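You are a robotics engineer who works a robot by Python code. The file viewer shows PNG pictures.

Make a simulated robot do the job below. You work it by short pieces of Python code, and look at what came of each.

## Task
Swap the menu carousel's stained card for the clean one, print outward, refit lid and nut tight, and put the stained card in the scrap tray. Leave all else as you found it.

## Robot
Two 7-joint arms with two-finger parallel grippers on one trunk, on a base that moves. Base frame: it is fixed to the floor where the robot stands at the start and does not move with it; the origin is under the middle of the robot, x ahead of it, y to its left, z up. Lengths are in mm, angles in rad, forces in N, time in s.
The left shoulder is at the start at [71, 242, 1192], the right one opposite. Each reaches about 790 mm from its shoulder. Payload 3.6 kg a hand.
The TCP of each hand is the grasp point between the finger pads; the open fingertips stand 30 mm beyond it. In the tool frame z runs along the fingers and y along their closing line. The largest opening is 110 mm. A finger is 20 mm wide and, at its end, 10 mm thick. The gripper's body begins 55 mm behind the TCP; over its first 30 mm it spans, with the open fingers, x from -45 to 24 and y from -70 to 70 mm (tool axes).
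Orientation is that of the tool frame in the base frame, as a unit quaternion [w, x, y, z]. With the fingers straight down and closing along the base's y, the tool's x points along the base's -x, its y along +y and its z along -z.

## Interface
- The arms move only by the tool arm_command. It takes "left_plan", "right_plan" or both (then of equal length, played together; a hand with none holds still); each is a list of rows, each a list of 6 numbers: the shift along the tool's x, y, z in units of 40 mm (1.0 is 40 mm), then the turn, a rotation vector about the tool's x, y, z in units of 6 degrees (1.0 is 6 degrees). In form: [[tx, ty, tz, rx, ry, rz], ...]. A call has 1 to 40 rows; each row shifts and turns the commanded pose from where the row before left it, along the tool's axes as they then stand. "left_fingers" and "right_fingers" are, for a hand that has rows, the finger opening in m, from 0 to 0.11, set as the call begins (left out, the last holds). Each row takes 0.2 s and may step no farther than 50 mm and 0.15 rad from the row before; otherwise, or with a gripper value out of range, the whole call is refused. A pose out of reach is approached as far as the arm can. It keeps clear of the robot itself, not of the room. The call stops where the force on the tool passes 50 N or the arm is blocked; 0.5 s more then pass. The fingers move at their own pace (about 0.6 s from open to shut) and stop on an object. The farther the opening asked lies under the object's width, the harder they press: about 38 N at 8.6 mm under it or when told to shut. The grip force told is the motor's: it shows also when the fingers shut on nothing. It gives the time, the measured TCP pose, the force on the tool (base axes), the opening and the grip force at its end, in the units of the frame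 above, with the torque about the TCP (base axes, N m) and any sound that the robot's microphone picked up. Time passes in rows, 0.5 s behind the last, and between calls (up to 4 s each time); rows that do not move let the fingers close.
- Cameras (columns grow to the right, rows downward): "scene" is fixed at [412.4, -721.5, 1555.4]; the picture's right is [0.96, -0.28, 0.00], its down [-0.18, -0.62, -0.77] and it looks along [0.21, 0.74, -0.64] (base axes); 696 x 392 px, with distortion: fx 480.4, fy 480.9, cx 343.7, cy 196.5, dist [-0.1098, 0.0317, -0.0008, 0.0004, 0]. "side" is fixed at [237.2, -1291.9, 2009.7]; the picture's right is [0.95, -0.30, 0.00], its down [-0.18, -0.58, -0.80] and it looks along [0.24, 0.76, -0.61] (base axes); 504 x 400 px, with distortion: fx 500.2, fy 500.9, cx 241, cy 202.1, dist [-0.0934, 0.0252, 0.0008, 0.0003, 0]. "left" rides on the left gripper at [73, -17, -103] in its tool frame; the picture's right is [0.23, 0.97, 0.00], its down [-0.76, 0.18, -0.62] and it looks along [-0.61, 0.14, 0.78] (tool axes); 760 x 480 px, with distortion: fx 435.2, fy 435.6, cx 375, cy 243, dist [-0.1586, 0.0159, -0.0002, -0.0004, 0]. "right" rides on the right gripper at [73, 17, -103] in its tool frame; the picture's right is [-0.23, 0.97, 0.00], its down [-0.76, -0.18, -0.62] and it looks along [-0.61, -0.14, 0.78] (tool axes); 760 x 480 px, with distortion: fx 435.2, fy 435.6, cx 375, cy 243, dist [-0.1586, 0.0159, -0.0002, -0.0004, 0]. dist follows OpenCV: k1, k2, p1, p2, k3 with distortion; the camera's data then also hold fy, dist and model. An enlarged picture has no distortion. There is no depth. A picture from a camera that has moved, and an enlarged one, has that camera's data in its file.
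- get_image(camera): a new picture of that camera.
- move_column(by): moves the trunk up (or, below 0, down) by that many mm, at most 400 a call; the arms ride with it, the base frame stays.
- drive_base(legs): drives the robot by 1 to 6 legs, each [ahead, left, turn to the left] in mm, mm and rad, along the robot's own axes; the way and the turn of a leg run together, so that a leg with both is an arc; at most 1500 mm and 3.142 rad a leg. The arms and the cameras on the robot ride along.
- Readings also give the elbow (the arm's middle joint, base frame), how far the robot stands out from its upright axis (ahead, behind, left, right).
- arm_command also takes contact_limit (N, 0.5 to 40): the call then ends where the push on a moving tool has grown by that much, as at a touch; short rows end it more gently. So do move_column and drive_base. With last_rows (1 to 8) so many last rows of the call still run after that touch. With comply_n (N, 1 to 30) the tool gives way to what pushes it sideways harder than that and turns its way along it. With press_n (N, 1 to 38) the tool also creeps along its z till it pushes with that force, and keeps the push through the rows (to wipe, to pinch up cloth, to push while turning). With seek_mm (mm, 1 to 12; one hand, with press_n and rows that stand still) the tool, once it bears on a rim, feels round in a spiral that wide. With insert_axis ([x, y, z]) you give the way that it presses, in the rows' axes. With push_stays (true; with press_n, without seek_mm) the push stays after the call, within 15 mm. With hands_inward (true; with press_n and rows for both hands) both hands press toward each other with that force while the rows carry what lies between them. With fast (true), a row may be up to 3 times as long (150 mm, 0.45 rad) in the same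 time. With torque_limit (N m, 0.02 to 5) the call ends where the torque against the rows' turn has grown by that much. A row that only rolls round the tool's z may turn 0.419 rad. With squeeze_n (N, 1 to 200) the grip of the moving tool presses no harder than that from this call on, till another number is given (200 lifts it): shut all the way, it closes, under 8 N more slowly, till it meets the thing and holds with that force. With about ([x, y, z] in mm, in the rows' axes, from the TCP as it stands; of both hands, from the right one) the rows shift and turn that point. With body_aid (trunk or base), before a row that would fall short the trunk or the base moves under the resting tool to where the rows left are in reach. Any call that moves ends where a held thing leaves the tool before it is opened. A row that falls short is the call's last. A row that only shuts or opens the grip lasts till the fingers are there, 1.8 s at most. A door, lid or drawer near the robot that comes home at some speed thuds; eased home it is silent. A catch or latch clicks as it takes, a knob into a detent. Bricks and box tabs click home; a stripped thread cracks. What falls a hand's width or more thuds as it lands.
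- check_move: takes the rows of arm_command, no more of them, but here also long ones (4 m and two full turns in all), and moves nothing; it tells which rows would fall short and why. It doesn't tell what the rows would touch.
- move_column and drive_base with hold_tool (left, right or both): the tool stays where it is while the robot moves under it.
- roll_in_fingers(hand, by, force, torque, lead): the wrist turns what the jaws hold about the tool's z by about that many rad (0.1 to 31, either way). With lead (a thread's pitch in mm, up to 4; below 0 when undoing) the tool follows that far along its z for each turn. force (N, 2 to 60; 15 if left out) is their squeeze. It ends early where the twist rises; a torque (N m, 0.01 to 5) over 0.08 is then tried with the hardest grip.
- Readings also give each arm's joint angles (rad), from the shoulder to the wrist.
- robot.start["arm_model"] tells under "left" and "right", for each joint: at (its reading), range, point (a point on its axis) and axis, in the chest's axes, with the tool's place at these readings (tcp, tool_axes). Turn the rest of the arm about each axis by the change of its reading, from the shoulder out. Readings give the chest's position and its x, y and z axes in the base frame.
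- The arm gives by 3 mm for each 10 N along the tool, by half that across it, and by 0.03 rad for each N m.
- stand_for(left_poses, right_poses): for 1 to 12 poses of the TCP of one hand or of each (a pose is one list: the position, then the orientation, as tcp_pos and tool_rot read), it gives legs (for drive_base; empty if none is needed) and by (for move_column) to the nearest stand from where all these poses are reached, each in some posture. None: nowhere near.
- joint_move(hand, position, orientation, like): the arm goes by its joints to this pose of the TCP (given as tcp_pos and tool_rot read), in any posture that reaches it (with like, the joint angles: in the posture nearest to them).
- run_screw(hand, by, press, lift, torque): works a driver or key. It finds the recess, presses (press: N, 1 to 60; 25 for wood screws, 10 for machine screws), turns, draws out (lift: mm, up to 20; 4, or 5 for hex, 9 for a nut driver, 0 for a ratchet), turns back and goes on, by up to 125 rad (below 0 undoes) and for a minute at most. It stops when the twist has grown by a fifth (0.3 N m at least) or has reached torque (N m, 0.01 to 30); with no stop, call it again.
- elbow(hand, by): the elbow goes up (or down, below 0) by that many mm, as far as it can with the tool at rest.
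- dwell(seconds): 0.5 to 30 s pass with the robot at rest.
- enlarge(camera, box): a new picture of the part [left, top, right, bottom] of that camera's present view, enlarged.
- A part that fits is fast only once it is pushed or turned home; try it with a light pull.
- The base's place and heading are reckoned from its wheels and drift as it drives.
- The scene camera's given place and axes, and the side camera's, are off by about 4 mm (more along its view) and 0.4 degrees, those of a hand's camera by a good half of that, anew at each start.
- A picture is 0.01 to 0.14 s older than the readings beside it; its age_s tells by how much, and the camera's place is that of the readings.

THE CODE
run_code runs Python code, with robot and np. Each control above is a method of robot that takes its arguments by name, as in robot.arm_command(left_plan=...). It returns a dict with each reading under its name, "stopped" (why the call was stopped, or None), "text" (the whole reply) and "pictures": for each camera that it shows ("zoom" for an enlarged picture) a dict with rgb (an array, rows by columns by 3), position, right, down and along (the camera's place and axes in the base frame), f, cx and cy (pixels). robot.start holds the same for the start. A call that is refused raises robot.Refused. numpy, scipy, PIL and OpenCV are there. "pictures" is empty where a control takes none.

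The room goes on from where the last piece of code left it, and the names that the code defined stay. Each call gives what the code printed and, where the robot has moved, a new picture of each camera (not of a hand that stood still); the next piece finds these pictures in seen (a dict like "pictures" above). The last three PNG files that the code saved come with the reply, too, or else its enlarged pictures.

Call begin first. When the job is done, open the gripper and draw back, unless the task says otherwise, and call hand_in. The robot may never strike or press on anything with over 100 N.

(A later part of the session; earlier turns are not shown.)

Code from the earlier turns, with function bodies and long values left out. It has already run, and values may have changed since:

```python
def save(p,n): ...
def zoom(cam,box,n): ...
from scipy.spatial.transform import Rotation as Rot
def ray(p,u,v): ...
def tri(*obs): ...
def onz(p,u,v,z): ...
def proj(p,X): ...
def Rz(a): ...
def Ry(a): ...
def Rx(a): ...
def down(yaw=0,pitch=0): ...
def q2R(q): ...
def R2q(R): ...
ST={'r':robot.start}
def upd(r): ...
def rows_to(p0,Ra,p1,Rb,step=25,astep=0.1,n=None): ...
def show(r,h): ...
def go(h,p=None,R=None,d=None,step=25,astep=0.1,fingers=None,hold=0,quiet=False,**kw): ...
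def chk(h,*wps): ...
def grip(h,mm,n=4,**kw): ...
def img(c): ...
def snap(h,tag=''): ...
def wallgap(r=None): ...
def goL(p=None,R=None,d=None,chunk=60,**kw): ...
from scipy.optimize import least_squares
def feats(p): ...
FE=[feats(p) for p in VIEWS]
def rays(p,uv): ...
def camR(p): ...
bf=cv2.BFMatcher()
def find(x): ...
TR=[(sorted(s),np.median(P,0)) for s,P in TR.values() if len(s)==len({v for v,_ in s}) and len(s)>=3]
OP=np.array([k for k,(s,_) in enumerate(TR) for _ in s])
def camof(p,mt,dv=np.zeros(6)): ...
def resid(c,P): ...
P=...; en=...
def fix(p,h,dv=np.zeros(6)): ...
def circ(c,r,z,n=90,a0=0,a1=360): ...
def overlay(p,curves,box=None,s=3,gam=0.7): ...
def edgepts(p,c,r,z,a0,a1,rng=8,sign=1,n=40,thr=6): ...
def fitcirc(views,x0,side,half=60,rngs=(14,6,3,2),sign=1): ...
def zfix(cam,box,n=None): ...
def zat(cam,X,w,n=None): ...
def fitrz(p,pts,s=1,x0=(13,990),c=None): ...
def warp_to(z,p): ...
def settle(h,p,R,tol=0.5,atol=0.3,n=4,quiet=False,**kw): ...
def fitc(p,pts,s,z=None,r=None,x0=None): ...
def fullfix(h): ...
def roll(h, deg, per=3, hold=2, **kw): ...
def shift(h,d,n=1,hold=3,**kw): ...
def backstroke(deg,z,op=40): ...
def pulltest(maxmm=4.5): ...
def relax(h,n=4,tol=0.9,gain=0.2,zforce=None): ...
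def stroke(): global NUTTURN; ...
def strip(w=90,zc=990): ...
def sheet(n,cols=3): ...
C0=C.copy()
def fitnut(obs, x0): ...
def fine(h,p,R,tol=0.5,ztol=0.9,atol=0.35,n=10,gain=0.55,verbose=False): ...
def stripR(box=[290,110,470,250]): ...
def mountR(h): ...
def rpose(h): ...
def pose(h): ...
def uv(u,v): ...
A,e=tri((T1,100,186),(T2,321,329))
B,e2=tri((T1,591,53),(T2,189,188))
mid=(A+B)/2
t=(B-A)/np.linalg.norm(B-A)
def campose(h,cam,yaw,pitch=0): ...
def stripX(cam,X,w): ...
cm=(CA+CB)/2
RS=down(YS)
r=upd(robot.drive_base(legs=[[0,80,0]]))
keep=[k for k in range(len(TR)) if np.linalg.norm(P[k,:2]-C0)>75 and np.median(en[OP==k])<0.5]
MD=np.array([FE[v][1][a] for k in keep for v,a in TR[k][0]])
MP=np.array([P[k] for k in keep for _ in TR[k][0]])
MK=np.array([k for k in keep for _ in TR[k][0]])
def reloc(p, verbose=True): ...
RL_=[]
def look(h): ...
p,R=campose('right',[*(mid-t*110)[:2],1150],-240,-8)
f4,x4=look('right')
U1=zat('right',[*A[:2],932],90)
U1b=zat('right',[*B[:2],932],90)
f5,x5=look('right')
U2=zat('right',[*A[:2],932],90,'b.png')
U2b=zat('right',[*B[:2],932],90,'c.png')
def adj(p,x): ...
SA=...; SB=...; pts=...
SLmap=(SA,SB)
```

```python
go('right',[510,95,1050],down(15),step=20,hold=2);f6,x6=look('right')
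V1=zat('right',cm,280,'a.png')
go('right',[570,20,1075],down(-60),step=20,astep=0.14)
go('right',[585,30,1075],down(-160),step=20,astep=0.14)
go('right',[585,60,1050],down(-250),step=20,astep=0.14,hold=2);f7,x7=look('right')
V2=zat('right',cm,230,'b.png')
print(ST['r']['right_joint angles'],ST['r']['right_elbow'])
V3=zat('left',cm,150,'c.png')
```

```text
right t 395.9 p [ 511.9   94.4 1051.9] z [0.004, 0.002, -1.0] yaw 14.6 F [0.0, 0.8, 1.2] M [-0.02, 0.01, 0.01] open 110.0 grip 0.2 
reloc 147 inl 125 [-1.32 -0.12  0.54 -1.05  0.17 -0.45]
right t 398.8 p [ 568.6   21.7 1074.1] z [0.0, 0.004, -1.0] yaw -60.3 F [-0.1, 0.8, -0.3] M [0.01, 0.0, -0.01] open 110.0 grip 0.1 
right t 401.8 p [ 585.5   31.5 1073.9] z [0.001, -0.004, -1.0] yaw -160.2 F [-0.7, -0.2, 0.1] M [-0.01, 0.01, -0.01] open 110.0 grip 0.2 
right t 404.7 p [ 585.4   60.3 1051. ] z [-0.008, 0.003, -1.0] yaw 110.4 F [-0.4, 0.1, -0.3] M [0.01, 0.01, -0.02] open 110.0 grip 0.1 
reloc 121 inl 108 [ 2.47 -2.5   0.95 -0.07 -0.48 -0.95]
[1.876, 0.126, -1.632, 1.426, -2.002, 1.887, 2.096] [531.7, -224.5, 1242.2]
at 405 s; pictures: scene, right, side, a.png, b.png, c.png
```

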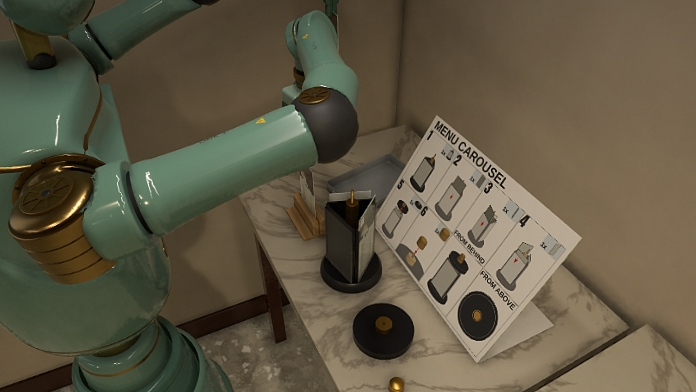

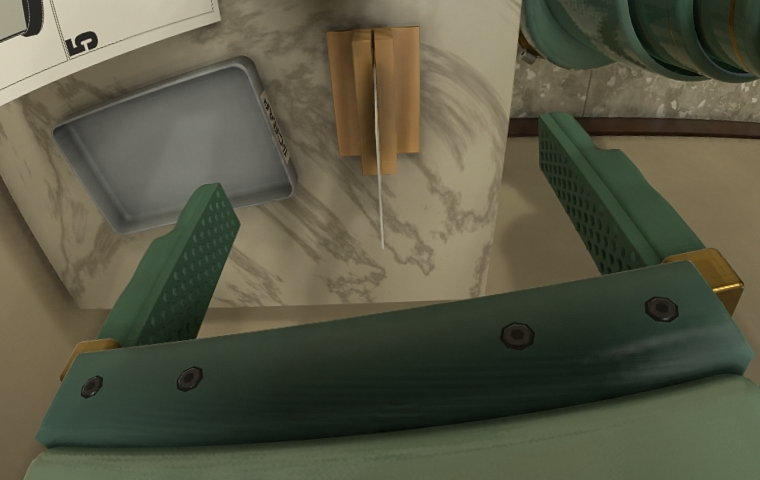

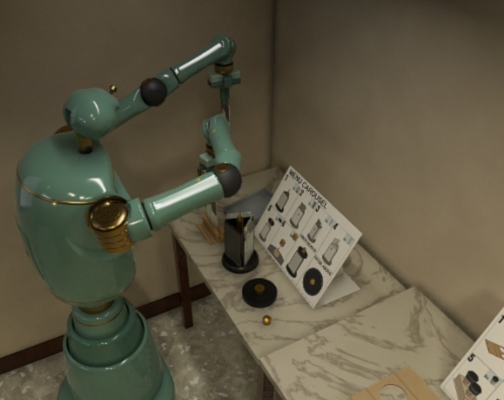

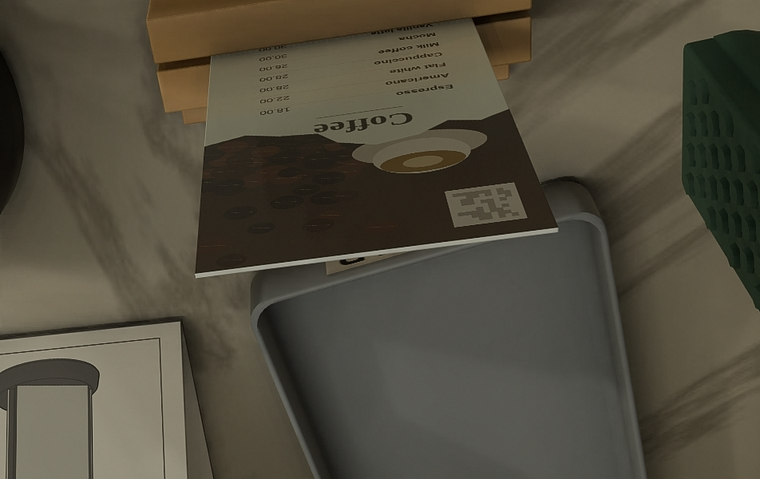

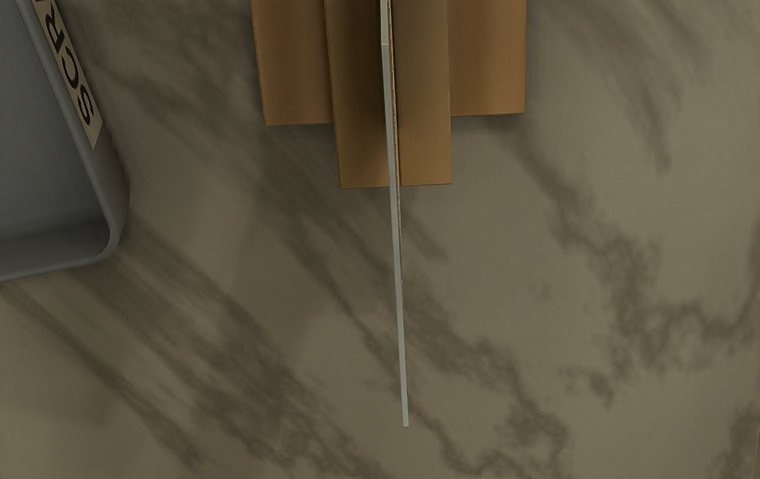

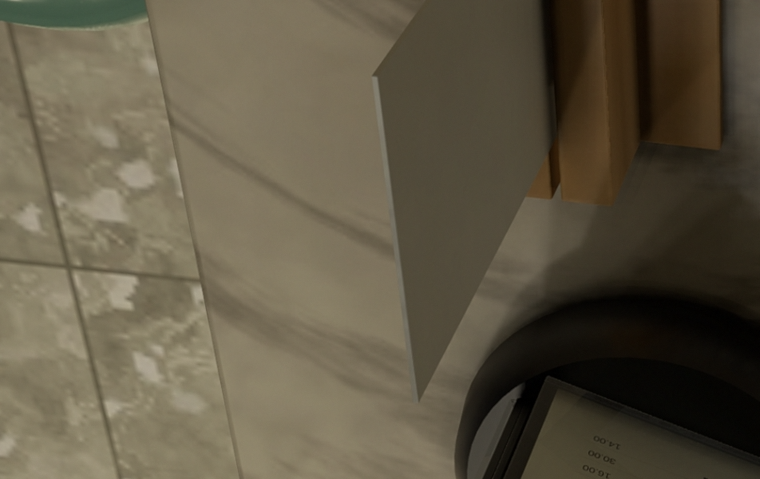

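```python
a,b=adj(V1,x6),adj(V2,x7)
CA,e1=tri((a,196,275),(b,385,44));CB,e2=tri((a,558,230),(b,406,426));print(CA,e1,CB,e2,np.linalg.norm(CA-CB))
cm=(CA+CB)/2;YS=np.degrees(np.arctan2(CB[1]-CA[1],CB[0]-CA[0]));print(cm,YS)
def mpose(h,verbose=True):
    # tool pose in the map's frame, from the hand camera
    c=img(h);f=fix(c,h);f['hand']=h;x=reloc(f,verbose);dR=Rot.from_rotvec(x[3:]/1000).as_matrix()
    Rm,tm=mountR(h);U,_,Vt=np.linalg.svd(camR(c));R=U@Vt@Rm.T;p=c['position']-R@tm
    return f['position']+x[:3]+dR@(p-f['position']),dR@R,x
def gom(h,p,R,**kw):
    # move so that the tool's pose in the map's frame becomes p,R
    pm,Rm_,x=mpose(h);p0,Ra=pose(h)
    return go(h,p0+(np.array(p,float)-pm),R@Rm_.T@Ra,**kw)
RS=down(YS)
gom('right',[*cm[:2],1010],RS,step=15,fingers=14,hold=1)
gom('right',[*cm[:2],975],RS,step=8,hold=2)
pm,Rm_,x8=mpose('right');print(pm,Rm_[:,2])
q=adj(zat('right',cm,300),x8)
tips=np.array([pm+Rm_@np.array([x,y,29]) for y in (-7,7) for x in np.linspace(-10,10,11)])
save(overlay(q,[tips,CA+np.linspace(0,1,40)[:,None]*(CB-CA)],s=1.3),'a.png')
```

```text
[581.7   84.1  936.61] [0.37 0.37] [566.79 165.32 937.16] [0.38 0.38] 82.57745553611554
[574.25 124.71 936.89] 100.40543429468681
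reloc 124 inl 113 [ 2.53 -2.48  0.95 -0.08 -0.29 -1.  ]
right t 406.6 p [ 574.5  129.  1008.3] z [0.008, -0.006, -1.0] yaw 100.5 F [-0.7, 0.3, -0.6] M [0.01, 0.04, -0.03] open 64.8 grip 0.5 
reloc 84 inl 73 [ 0.54 -3.23  1.9   1.05 -1.31  1.75]
right t 409.0 p [573.5 126.2 973.8] z [0.0, -0.0, -1.0] yaw 100.0 F [0.2, -0.2, -0.5] M [0.01, 0.0, -0.01] open 13.8 grip 0.0 
reloc 64 inl 52 [ 0.58 -1.4   0.38  1.33 -1.84  0.94]
[574.32 124.17 974.48] [ 0.  0. -1.]
at 409 s; pictures: scene, right, side, a.png
```

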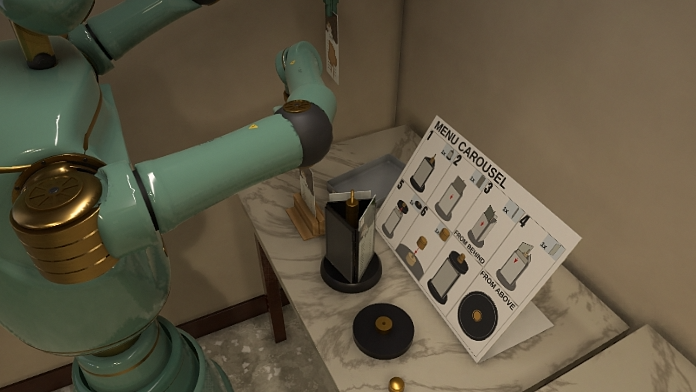

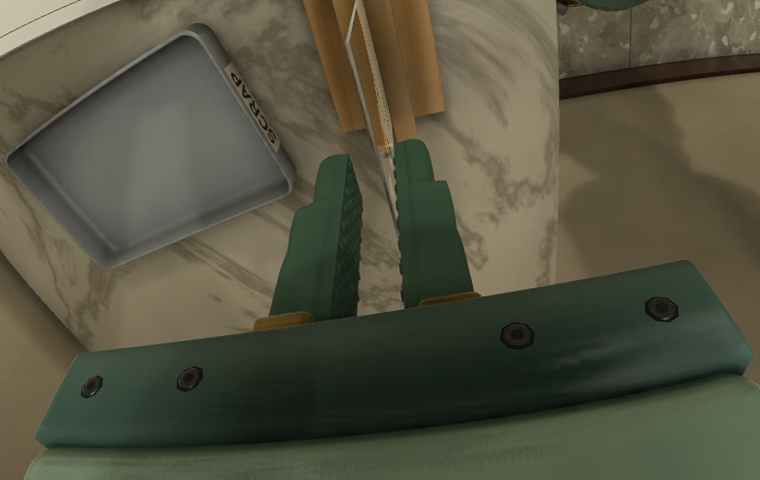

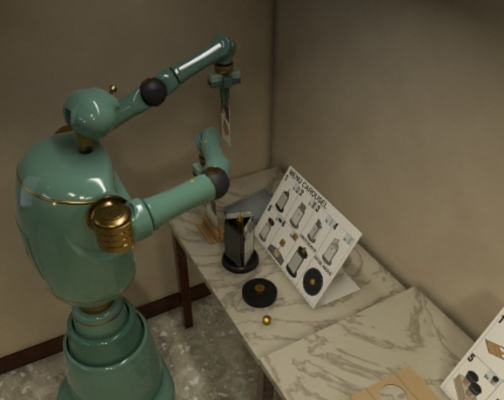

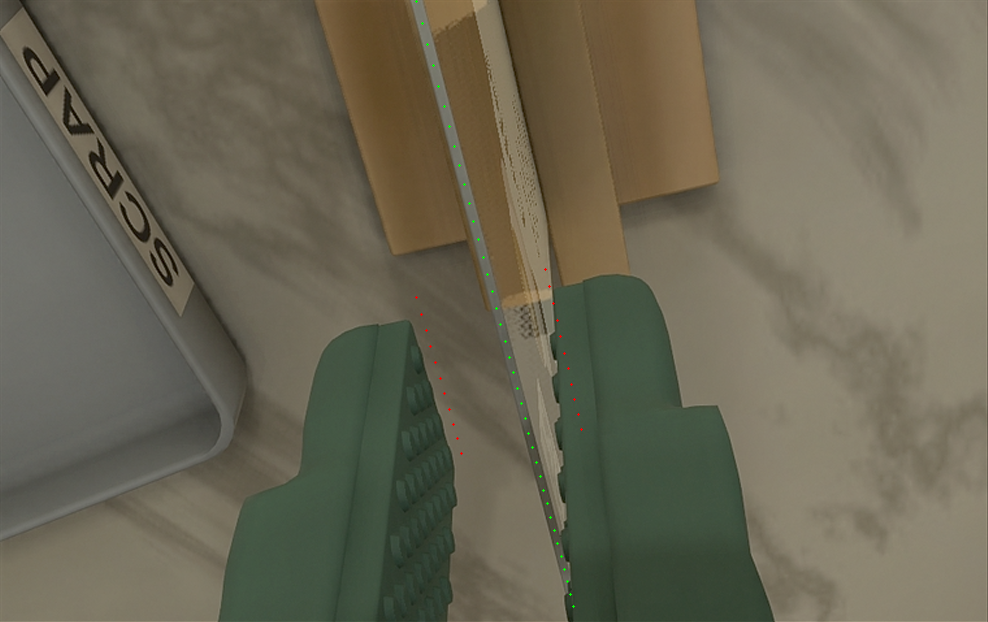

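```python
r=shift('right',np.array([0,0,951.6-pm[2]])+Rm_[:,1]*0.6+Rm_[:,0]*(-0.3),n=7,contact_limit=3)
pm,Rm_,x8=mpose('right');print(pm)
ims=[];stripX('right',cm,300)
if not r['stopped']:
    grip('right',7,2);r=grip('right',0,6,squeeze_n=30);GRIPM=mpose('right');print(GRIPM[0],r['right_mean force'])
    stripX('right',cm,300)
    for dz in (3,7):
        F=np.array(r['right_mean force']);cor=np.clip(F*0.25,-0.6,0.6)*(np.hypot(F[0],F[1])>0.8);cor[2]=0
        r=shift('right',np.array([0,0,dz])+cor,n=3,contact_limit=4)
        if r['stopped']:break
    stripX('left',[*cm[:2],830],200)
sheet('a.png')
```

```text
right t 411.2 p [573.2 126.3 950.1] z [-0.001, -0.002, -1.0] yaw 100.0 F [0.1, -0.4, 0.2] M [-0.02, 0.03, 0.02] open 13.8 grip 0.0 
     meanF [-0.09, 0.02, -0.04]
reloc 57 inl 47 [ 2.33 -3.39  1.    3.4  -1.01  0.31]
[574.45 123.74 951.52]
right t 412.0 p [573.5 126.5 949.9] z [0.001, 0.007, -1.0] yaw 99.8 F [0.9, -0.1, -0.4] M [0.03, -0.02, 0.0] open 8.0 grip 0.0 
right t 418.2 p [573.4 126.3 950. ] z [0.001, 0.007, -1.0] yaw 100.0 F [-0.8, -0.4, 1.3] M [-0.02, -0.03, 0.0] open 0.9 grip 4.6 
reloc 56 inl 44 [ 0.75 -2.62  0.49 -0.37 -1.46 -0.11]
[574.29 124.18 951.65] [0.08, 0.27, 1.1]
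right t 419.6 p [574.1 126.9 953.6] z [0.001, 0.007, -1.0] yaw 100.0 F [0.7, 0.9, 0.3] M [-0.02, 0.0, -0.03] open 0.9 grip 4.5 
     meanF [0.18, -0.02, -0.11]
right t 421.0 p [573.5 127.  959.7] z [0.001, 0.007, -1.0] yaw 100.0 F [-0.2, -0.3, -1.2] M [0.0, -0.01, 0.03] open 0.9 grip 4.8 
     meanF [-0.01, -0.26, -0.44]
at 421 s; pictures: scene, right, side, a.png
```

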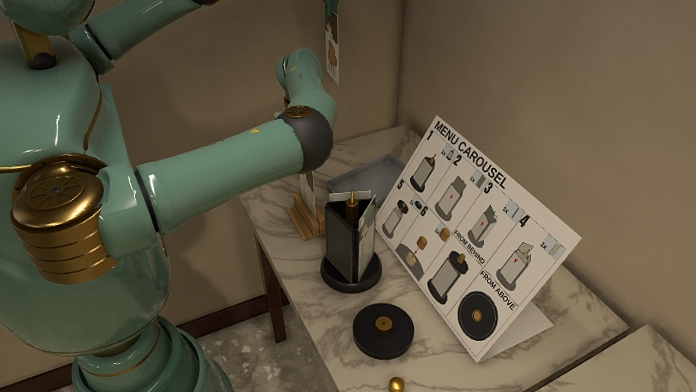

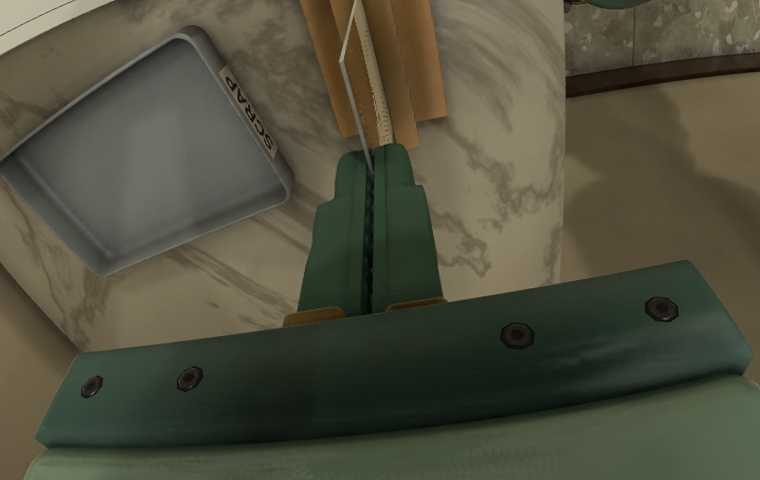

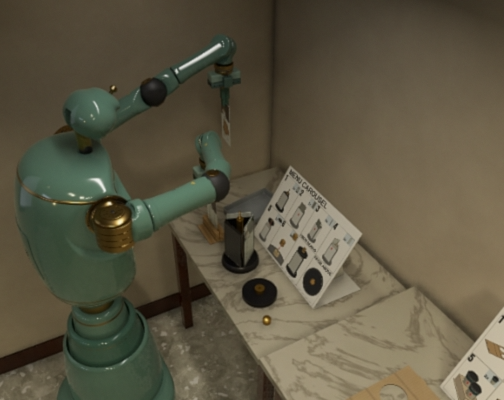

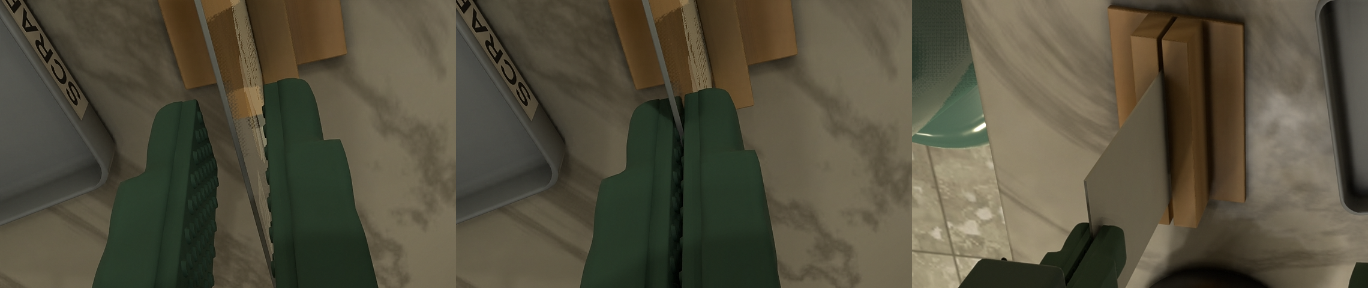

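```python
r=grip('right',0,6,squeeze_n=200);print(r['right_mean force'])
for dz in (10,20,25):
    F=np.array(r['right_mean force']);cor=np.clip(F*0.25,-0.6,0.6)*(np.hypot(F[0],F[1])>0.8);cor[2]=0
    r=shift('right',np.array([0,0,dz])+cor,n=5,contact_limit=4)
    if r['stopped']:break
zat('left',[*cm[:2],860],260,'a.png')
zat('scene',[*cm[:2],880],150,'b.png')
```

```text
right t 422.3 p [573.6 127.  959.6] z [0.001, 0.007, -1.0] yaw 99.8 F [0.6, 0.3, -0.1] M [0.0, -0.03, 0.0] open 0.9 grip 5.0 
[0.03, -0.04, -0.29]
right t 424.1 p [573.6 125.6 970.1] z [0.001, 0.007, -1.0] yaw 100.0 F [-0.3, 0.2, -0.4] M [0.01, 0.0, -0.01] open 0.9 grip 4.5 
     meanF [0.01, 0.16, -0.11]
right t 425.9 p [573.6 127.9 990.2] z [0.001, 0.007, -1.0] yaw 99.8 F [0.3, -0.6, 0.7] M [0.0, 0.0, 0.02] open 0.9 grip 4.8 
     meanF [-0.17, -0.16, 0.12]
right t 427.7 p [ 573.1  127.9 1015. ] z [0.001, 0.007, -1.0] yaw 99.8 F [0.3, -0.2, 0.6] M [-0.03, -0.04, 0.0] open 0.9 grip 4.8 
     meanF [-0.02, 0.16, -0.21]
at 428 s; pictures: scene, right, side, a.png, b.png
```

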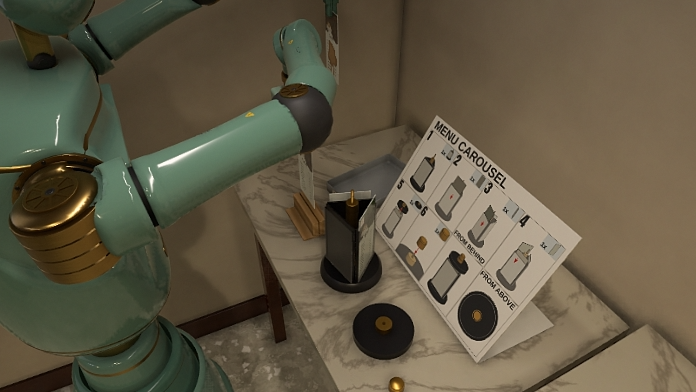

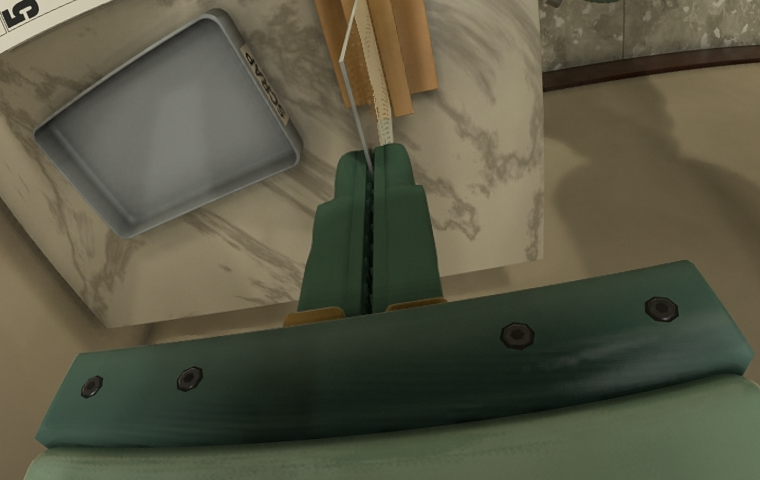

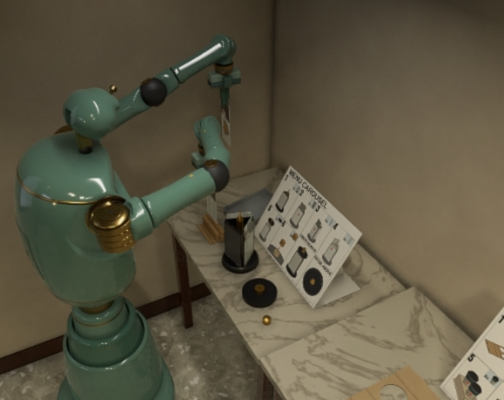

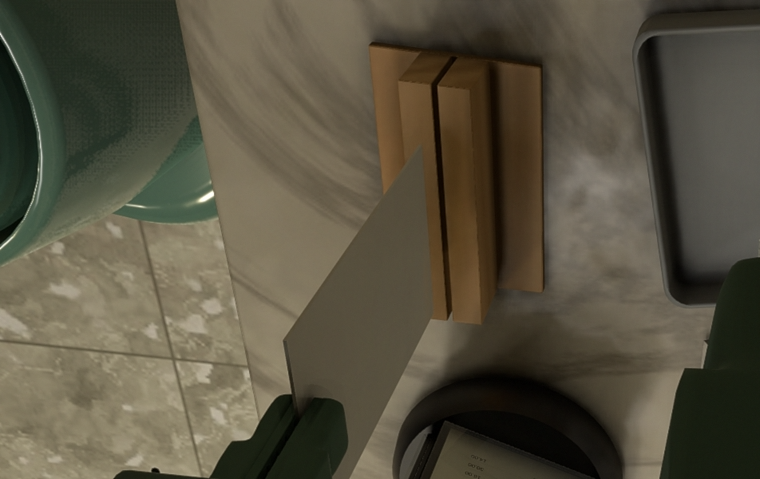

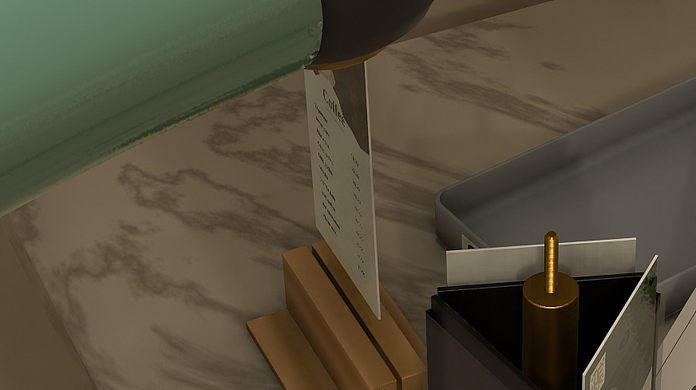

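```python
CARDREF=zfix('right',[290,0,470,200])
SA,SB=SLmap;SM=(SA+SB)/2;YC=20.45;tC=np.array([-np.sin(np.radians(YC)),np.cos(np.radians(YC)),0]);nC=np.array([np.cos(np.radians(YC)),np.sin(np.radians(YC)),0])
RI=down(YC+90)
go('right',[560,100,1080],RS,step=12)
go('right',[555,50,1160],RS,step=12)
go('right',np.array([*SM[:2],1160])-nC*15,RI,step=12,hold=1)
gom('right',np.array([*SM[:2],1140])-nC*6,RI,step=6,hold=2)
pm,Rm_,x9=mpose('right');print(pm,Rm_[:,2]*1000)
q=zfix('right',[290,0,470,200],'a.png')
zat('scene',[*SM[:2],945],116,'b.png')
zat('side',[*SM[:2],945],84,'c.png')
```

```text
right t 429.4 p [ 560.7   99.5 1079.9] z [0.0, -0.0, -1.0] yaw 100.6 F [0.4, 1.1, 0.3] M [-0.02, 0.01, 0.03] open 0.9 grip 5.2 
right t 431.3 p [ 556.    51.2 1159.7] z [0.0, -0.0, -1.0] yaw 100.6 F [-0.6, 0.0, -1.4] M [-0.03, -0.03, 0.02] open 0.9 grip 4.7 
right t 433.9 p [ 584.3  -71.7 1161.3] z [-0.006, -0.001, -1.0] yaw 110.4 F [0.4, 1.1, -0.3] M [-0.02, -0.01, 0.01] open 0.9 grip 4.6 
reloc 73 inl 62 [ 0.15 -2.39 -0.34  1.08  0.07 -0.31]
right t 435.1 p [ 591.3  -65.1 1138.6] z [0.005, -0.006, -1.0] yaw 110.4 F [-0.2, 0.0, -0.4] M [0.02, 0.05, 0.0] open 0.9 grip 4.8 
reloc 76 inl 70 [ 1.2  -2.12  0.63  1.79  0.13  1.53]
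[ 592.43  -66.6  1139.76] [   2.32   -6.1  -999.98]
at 435 s; pictures: scene, right, side, a.png, b.png, c.png
```

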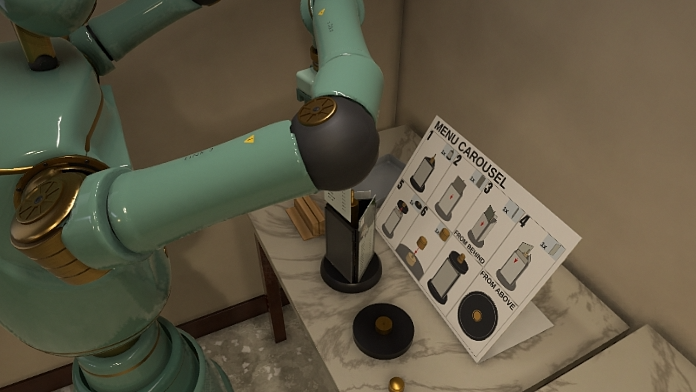

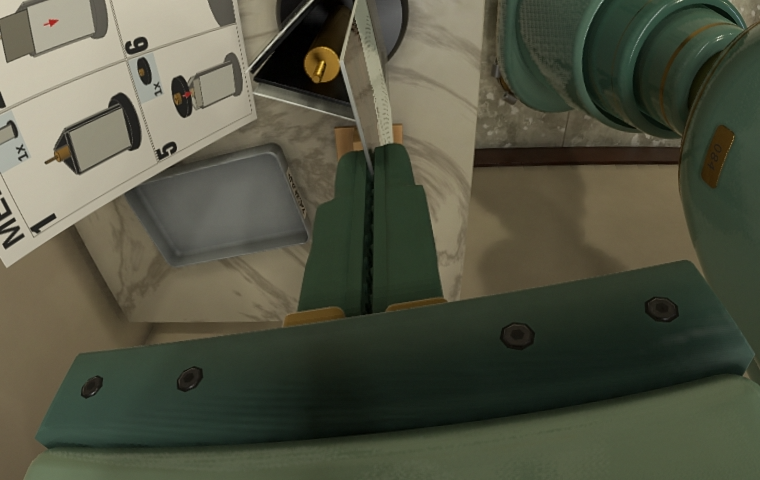

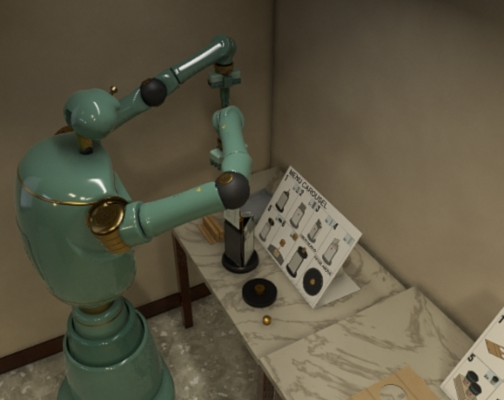

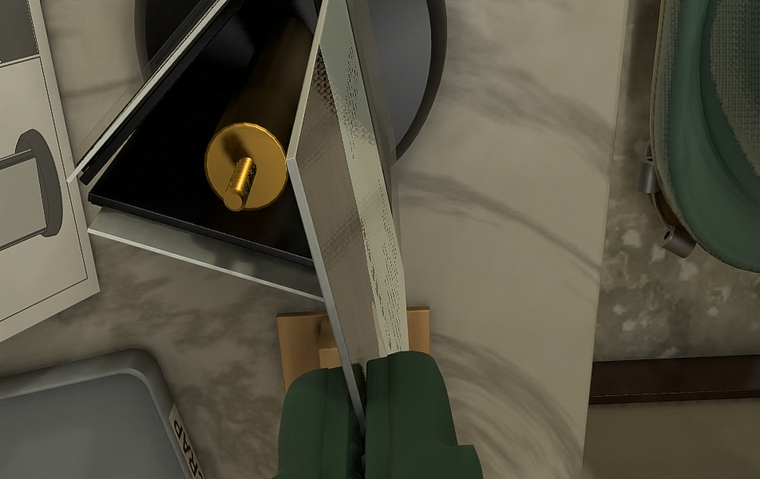

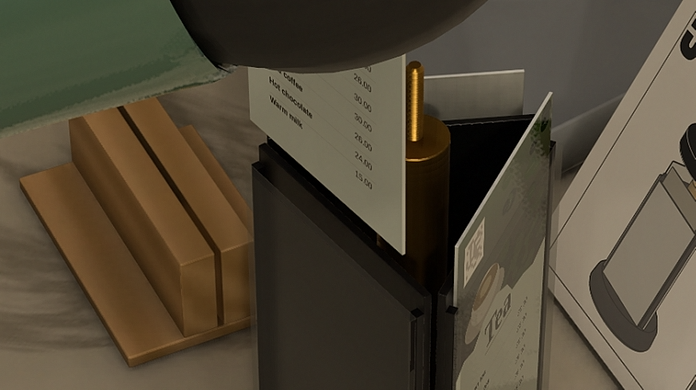

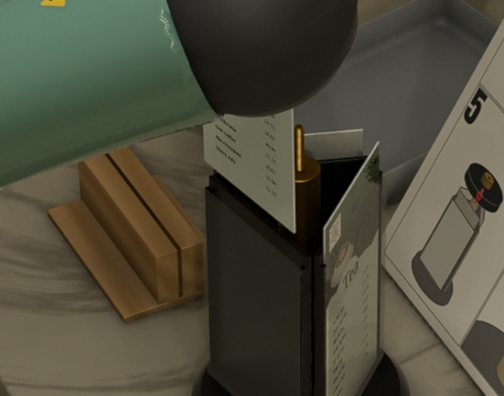

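```python
def line(a,b,n=30):return np.array(a)+np.linspace(0,1,n)[:,None]*(np.array(b)-np.array(a))
PA,PB=pts['plateA out'][0],pts['plateB out'][0]
gp,gR,_=GRIPM
cardT=[gR.T@(X-gp) for X in (CA,CB,CA-[0,0,170],CB-[0,0,170])];print(np.array(cardT))
def cardW(p,R):return np.array([p+R@c for c in cardT])
cw=cardW(pm,Rm_);print(cw)
zs=zat('scene',[*SM[:2],945],116)
spA=[pts['spA pane outer'][0],pts['spA pane inner'][0],pts['spA back inner'][0]];spB=[pts['spB pane outer'][0],pts['spB pane inner'][0],pts['spB back inner'][0]]
print(proj(zs,[PA,PB,*spA,*spB,cw[2],cw[3]]))
save(overlay(zs,[line(PA,PB),np.array(spA+spB),line(cw[2],cw[3])],[220,40,480,360],3,0.5),'a.png')
q=adj(zfix('right',[330,0,430,160]),x9)
save(overlay(q,[line(PA,PB),np.array(spA+spB),line(cw[2],cw[3]),line(cw[0],cw[2],60),line(cw[0],cw[1],60)],s=1.5),'b.png')
fl,xl=look('left');ql=adj(zat('left',[*SM[:2],945],130),xl)
save(overlay(ql,[line(PA,PB),np.array(spA+spB),line(cw[2],cw[3])],s=1.3),'c.png')
```

```text
[[ 40.86  -0.29  14.76]
 [-41.72   0.32  14.77]
 [ 41.99   0.44 184.76]
 [-40.59   1.04 184.76]]
[[ 607.02 -104.87 1125.26]
 [ 577.58  -27.72 1124.72]
 [ 607.14 -107.22  955.27]
 [ 577.69  -30.07  954.73]]
[[441.25 287.5 ]
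 [274.73 135.78]
 [433.42 308.24]
 [426.98 301.51]
 [434.43 298.19]
 [267.47 154.55]
 [272.97 160.02]
 [279.73 156.7 ]
 [418.27 251.86]
 [264.1  116.01]]
reloc 25 inl 16 [-0.53 -1.13 -0.14 -0.75 -2.66  0.83]
at 435 s; pictures: a.png, b.png, c.png
```

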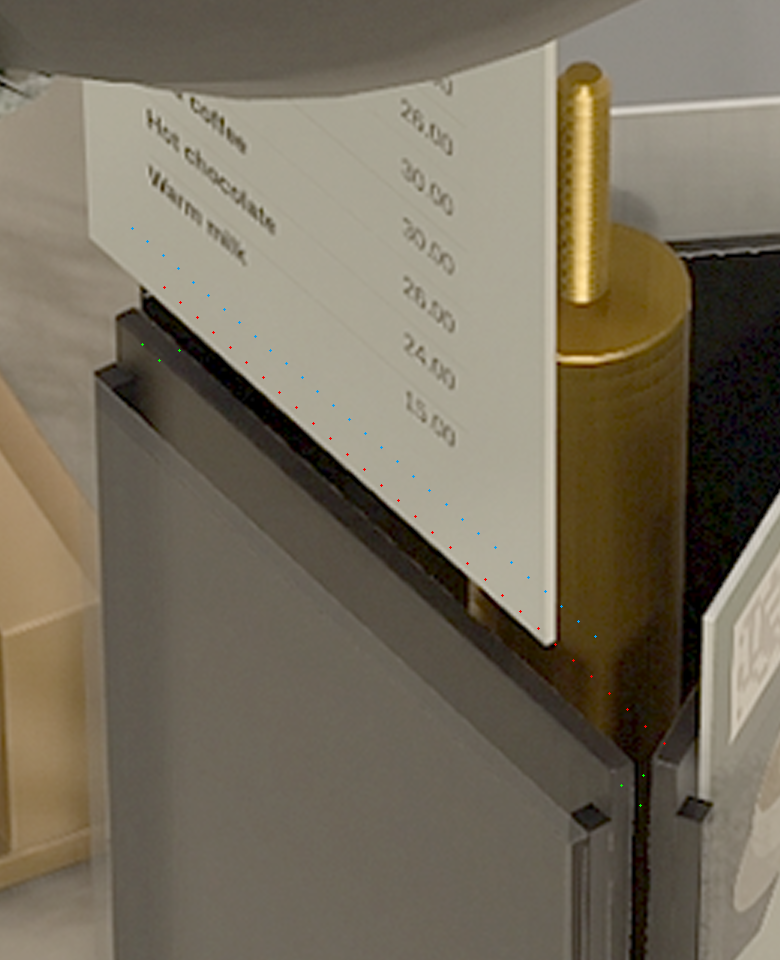

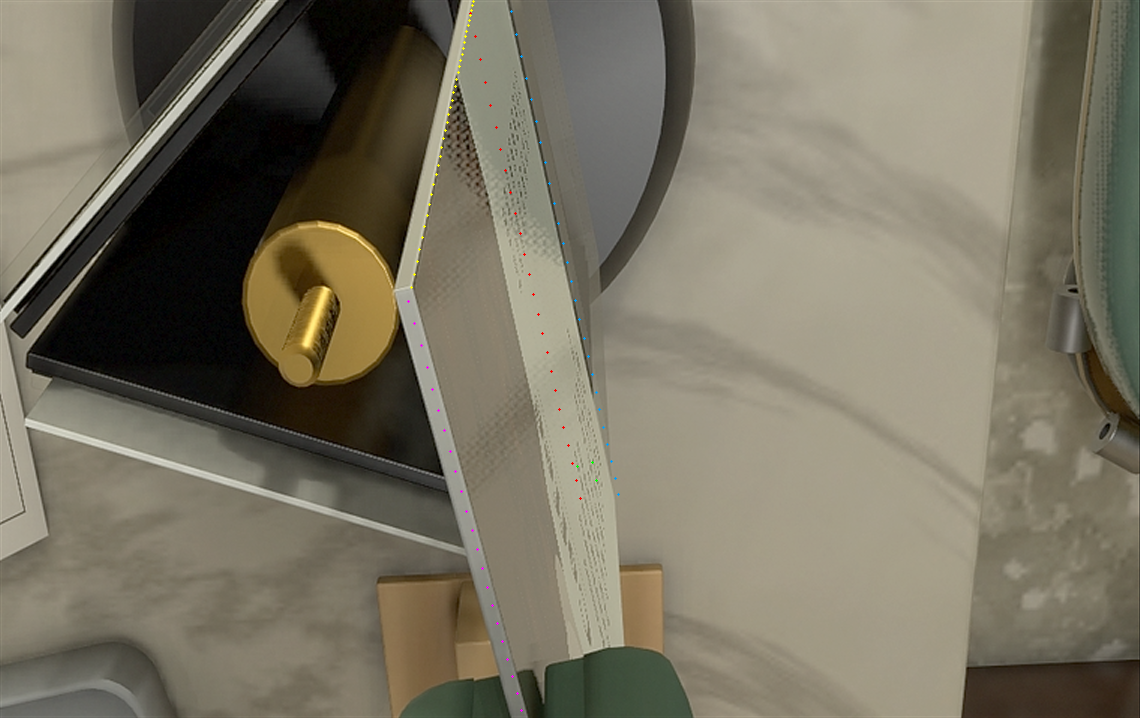

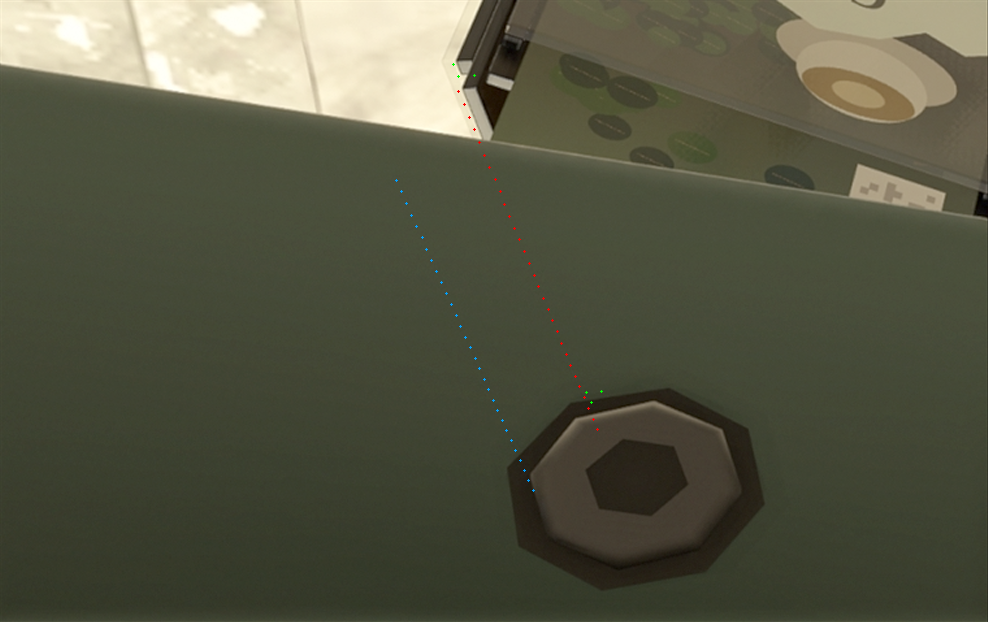

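```python
for k in (2,3):cardT[k]=cardT[k]+[0,-1.0,-2.4]
for k in (0,1):cardT[k]=cardT[k]+[0,-0.2,0]
def scene_z():
    q=zfix('scene',SBOX);q['cx']-=16.4;q['cy']+=9.5;return q
u,v=proj(img('scene'),[*SM[:2],945])[0];SBOX=[u-58,v-58*392/696,u+58,v+58*392/696]
def cardstate(verbose=True):
    pm,Rm_,x=mpose('right',False);cw=cardW(pm,Rm_);b=(cw[2]+cw[3])/2;tp=(cw[0]+cw[1])/2;e=cw[3]-cw[2]
    if verbose:print('  bottom n %.2f t %.2f z %.1f | top n %.2f t %.2f z %.1f | yaw err %.2f'%((b-SM)@nC,(b-SM)@tC,b[2],(tp-SM)@nC,(tp-SM)@tC,tp[2],np.degrees(np.arctan2(-e@nC,e@tC))))
    return pm,Rm_,x,cw
# card frame in the tool
ez=(cardT[0]+cardT[1]-cardT[2]-cardT[3]);ez/=np.linalg.norm(ez);et=cardT[3]-cardT[2];et-=ez*(ez@et);et/=np.linalg.norm(et)
RCARD=np.stack([nC,tC,[0,0,1.]],1)@np.stack([np.cross(et,ez),et,ez],1).T
bT=(cardT[2]+cardT[3])/2
def cardto(n,t,z,**kw):
    b=np.array([*SM[:2],z])+n*nC+t*tC
    return gom('right',b-RCARD@bT,RCARD,**kw)
def cardpics(tag=''):
    pm,Rm_,x,cw=cardstate();zs=scene_z()
    save(overlay(zs,[np.array([PA,PB]+spA+spB),line(cw[2],cw[3],12)],[220,70,480,370],3,0.5),'a%s.png'%tag)
    q=adj(zfix('right',[340,0,420,130]),x)
    save(overlay(q,[line(PA,PB),np.array(spA+spB),line(cw[2],cw[3])],s=1.4),'b%s.png'%tag)
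cardto(-3,0,948,step=4,hold=2);cardstate()
cardto(-3,0,944,step=3,hold=2)
cardpics()
```

```text
reloc 74 inl 67 [ 0.82 -2.02  0.78  1.6  -0.37  0.91]
right t 436.2 p [ 594.4  -66.2 1129.6] z [-0.004, 0.015, -1.0] yaw 110.5 F [-0.4, -0.2, 0.1] M [0.02, 0.02, 0.01] open 0.9 grip 4.9 
  bottom n -2.60 t 0.45 z 947.9 | top n -3.15 t -0.72 z 1115.5 | yaw err 0.39
reloc 78 inl 68 [ 1.14 -2.27  1.79 -0.92  0.41  0.78]
right t 437.1 p [ 594.  -66. 1125.] z [-0.005, 0.006, -1.0] yaw 110.0 F [0.0, 0.1, 0.0] M [0.0, 0.01, 0.02] open 0.9 grip 4.6 
  bottom n -3.43 t -0.35 z 943.6 | top n -2.80 t -0.11 z 1111.2 | yaw err -0.17
at 437 s; pictures: scene, right, side, a.png, b.png
```

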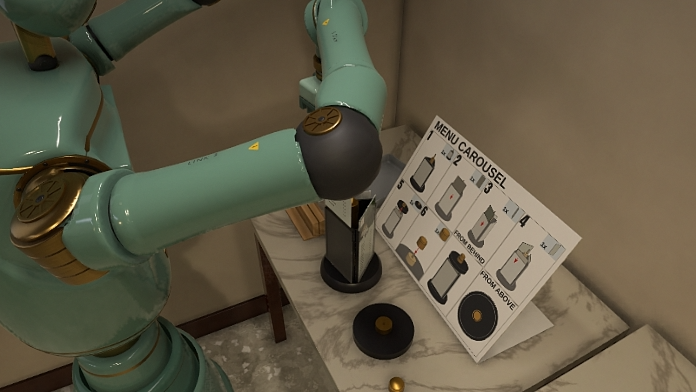

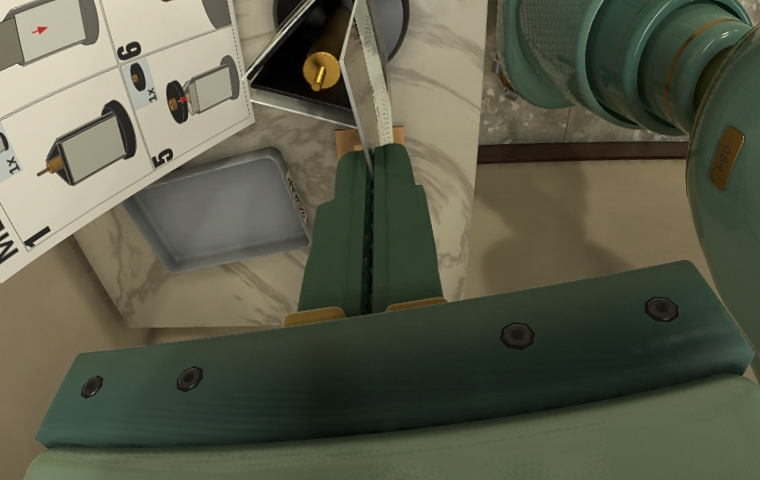

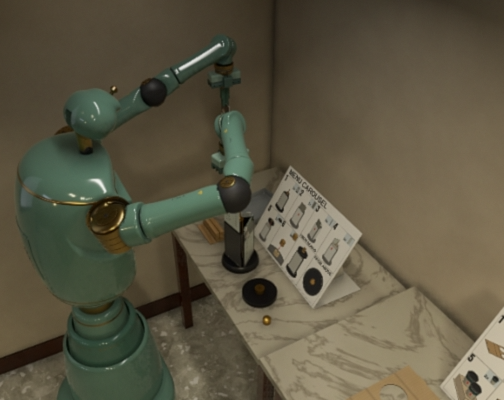

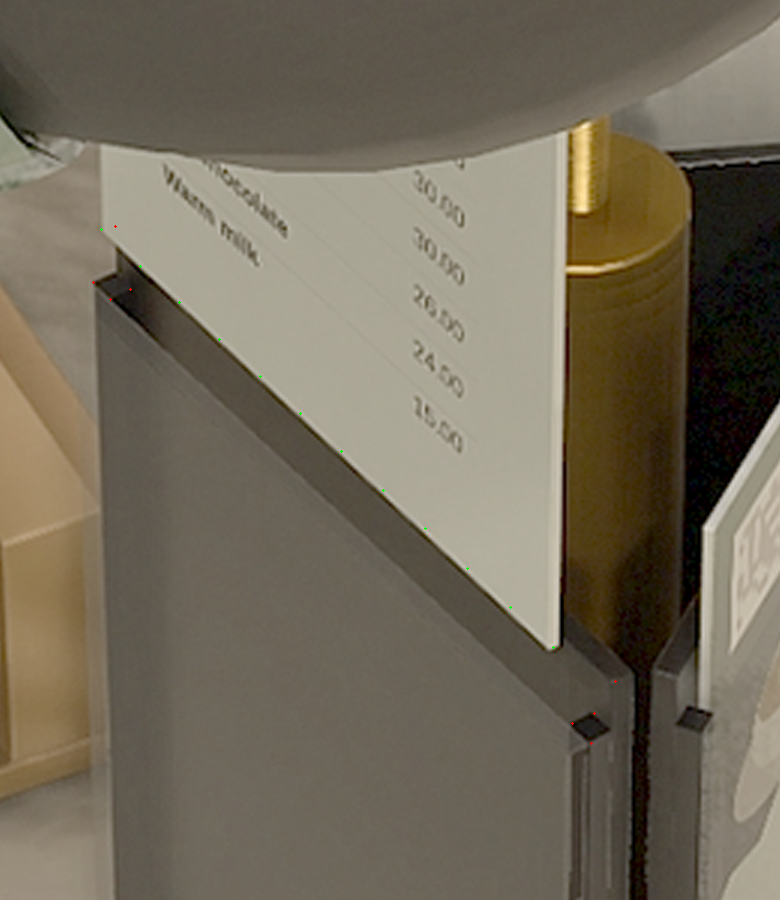

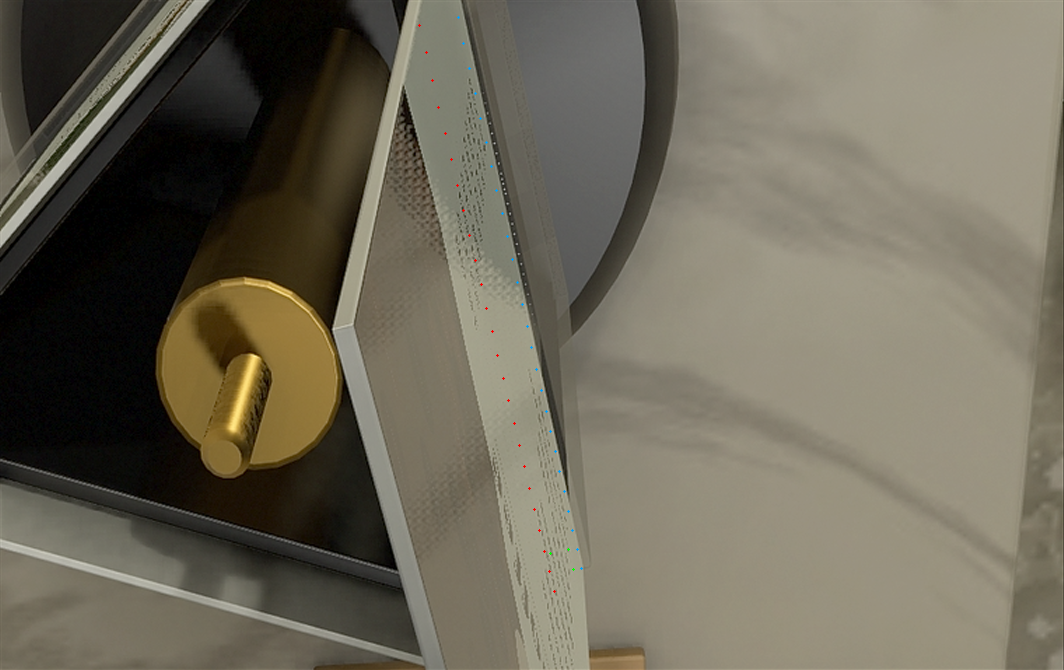

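```python
shift('right',np.array([0,0,-7.4])+tC*0.3,n=4,contact_limit=2);pm,Rm_,x,cw=cardstate()
b=(cw[2]+cw[3])/2
shift('right',nC*(0.6-(b-SM)@nC),n=3,contact_limit=2)
cardpics()
```

```text
right t 438.7 p [ 593.9  -65.4 1117.9] z [-0.007, 0.005, -1.0] yaw 110.0 F [-0.3, -0.3, 0.6] M [0.02, -0.02, -0.01] open 0.9 grip 5.1 
     meanF [0.04, -0.14, -0.02]
  bottom n -3.66 t -0.53 z 937.0 | top n -2.94 t -0.44 z 1104.6 | yaw err -0.16
right t 440.1 p [ 598.8  -64.5 1117.7] z [-0.005, 0.006, -1.0] yaw 110.0 F [0.8, 0.3, -0.9] M [-0.02, 0.02, 0.0] open 0.9 grip 4.8 
     meanF [0.0, 0.11, -0.53]
  bottom n -0.15 t 0.22 z 936.8 | top n 0.31 t 0.36 z 1104.4 | yaw err -0.14
at 440 s; pictures: scene, right, side, a.png, b.png
```

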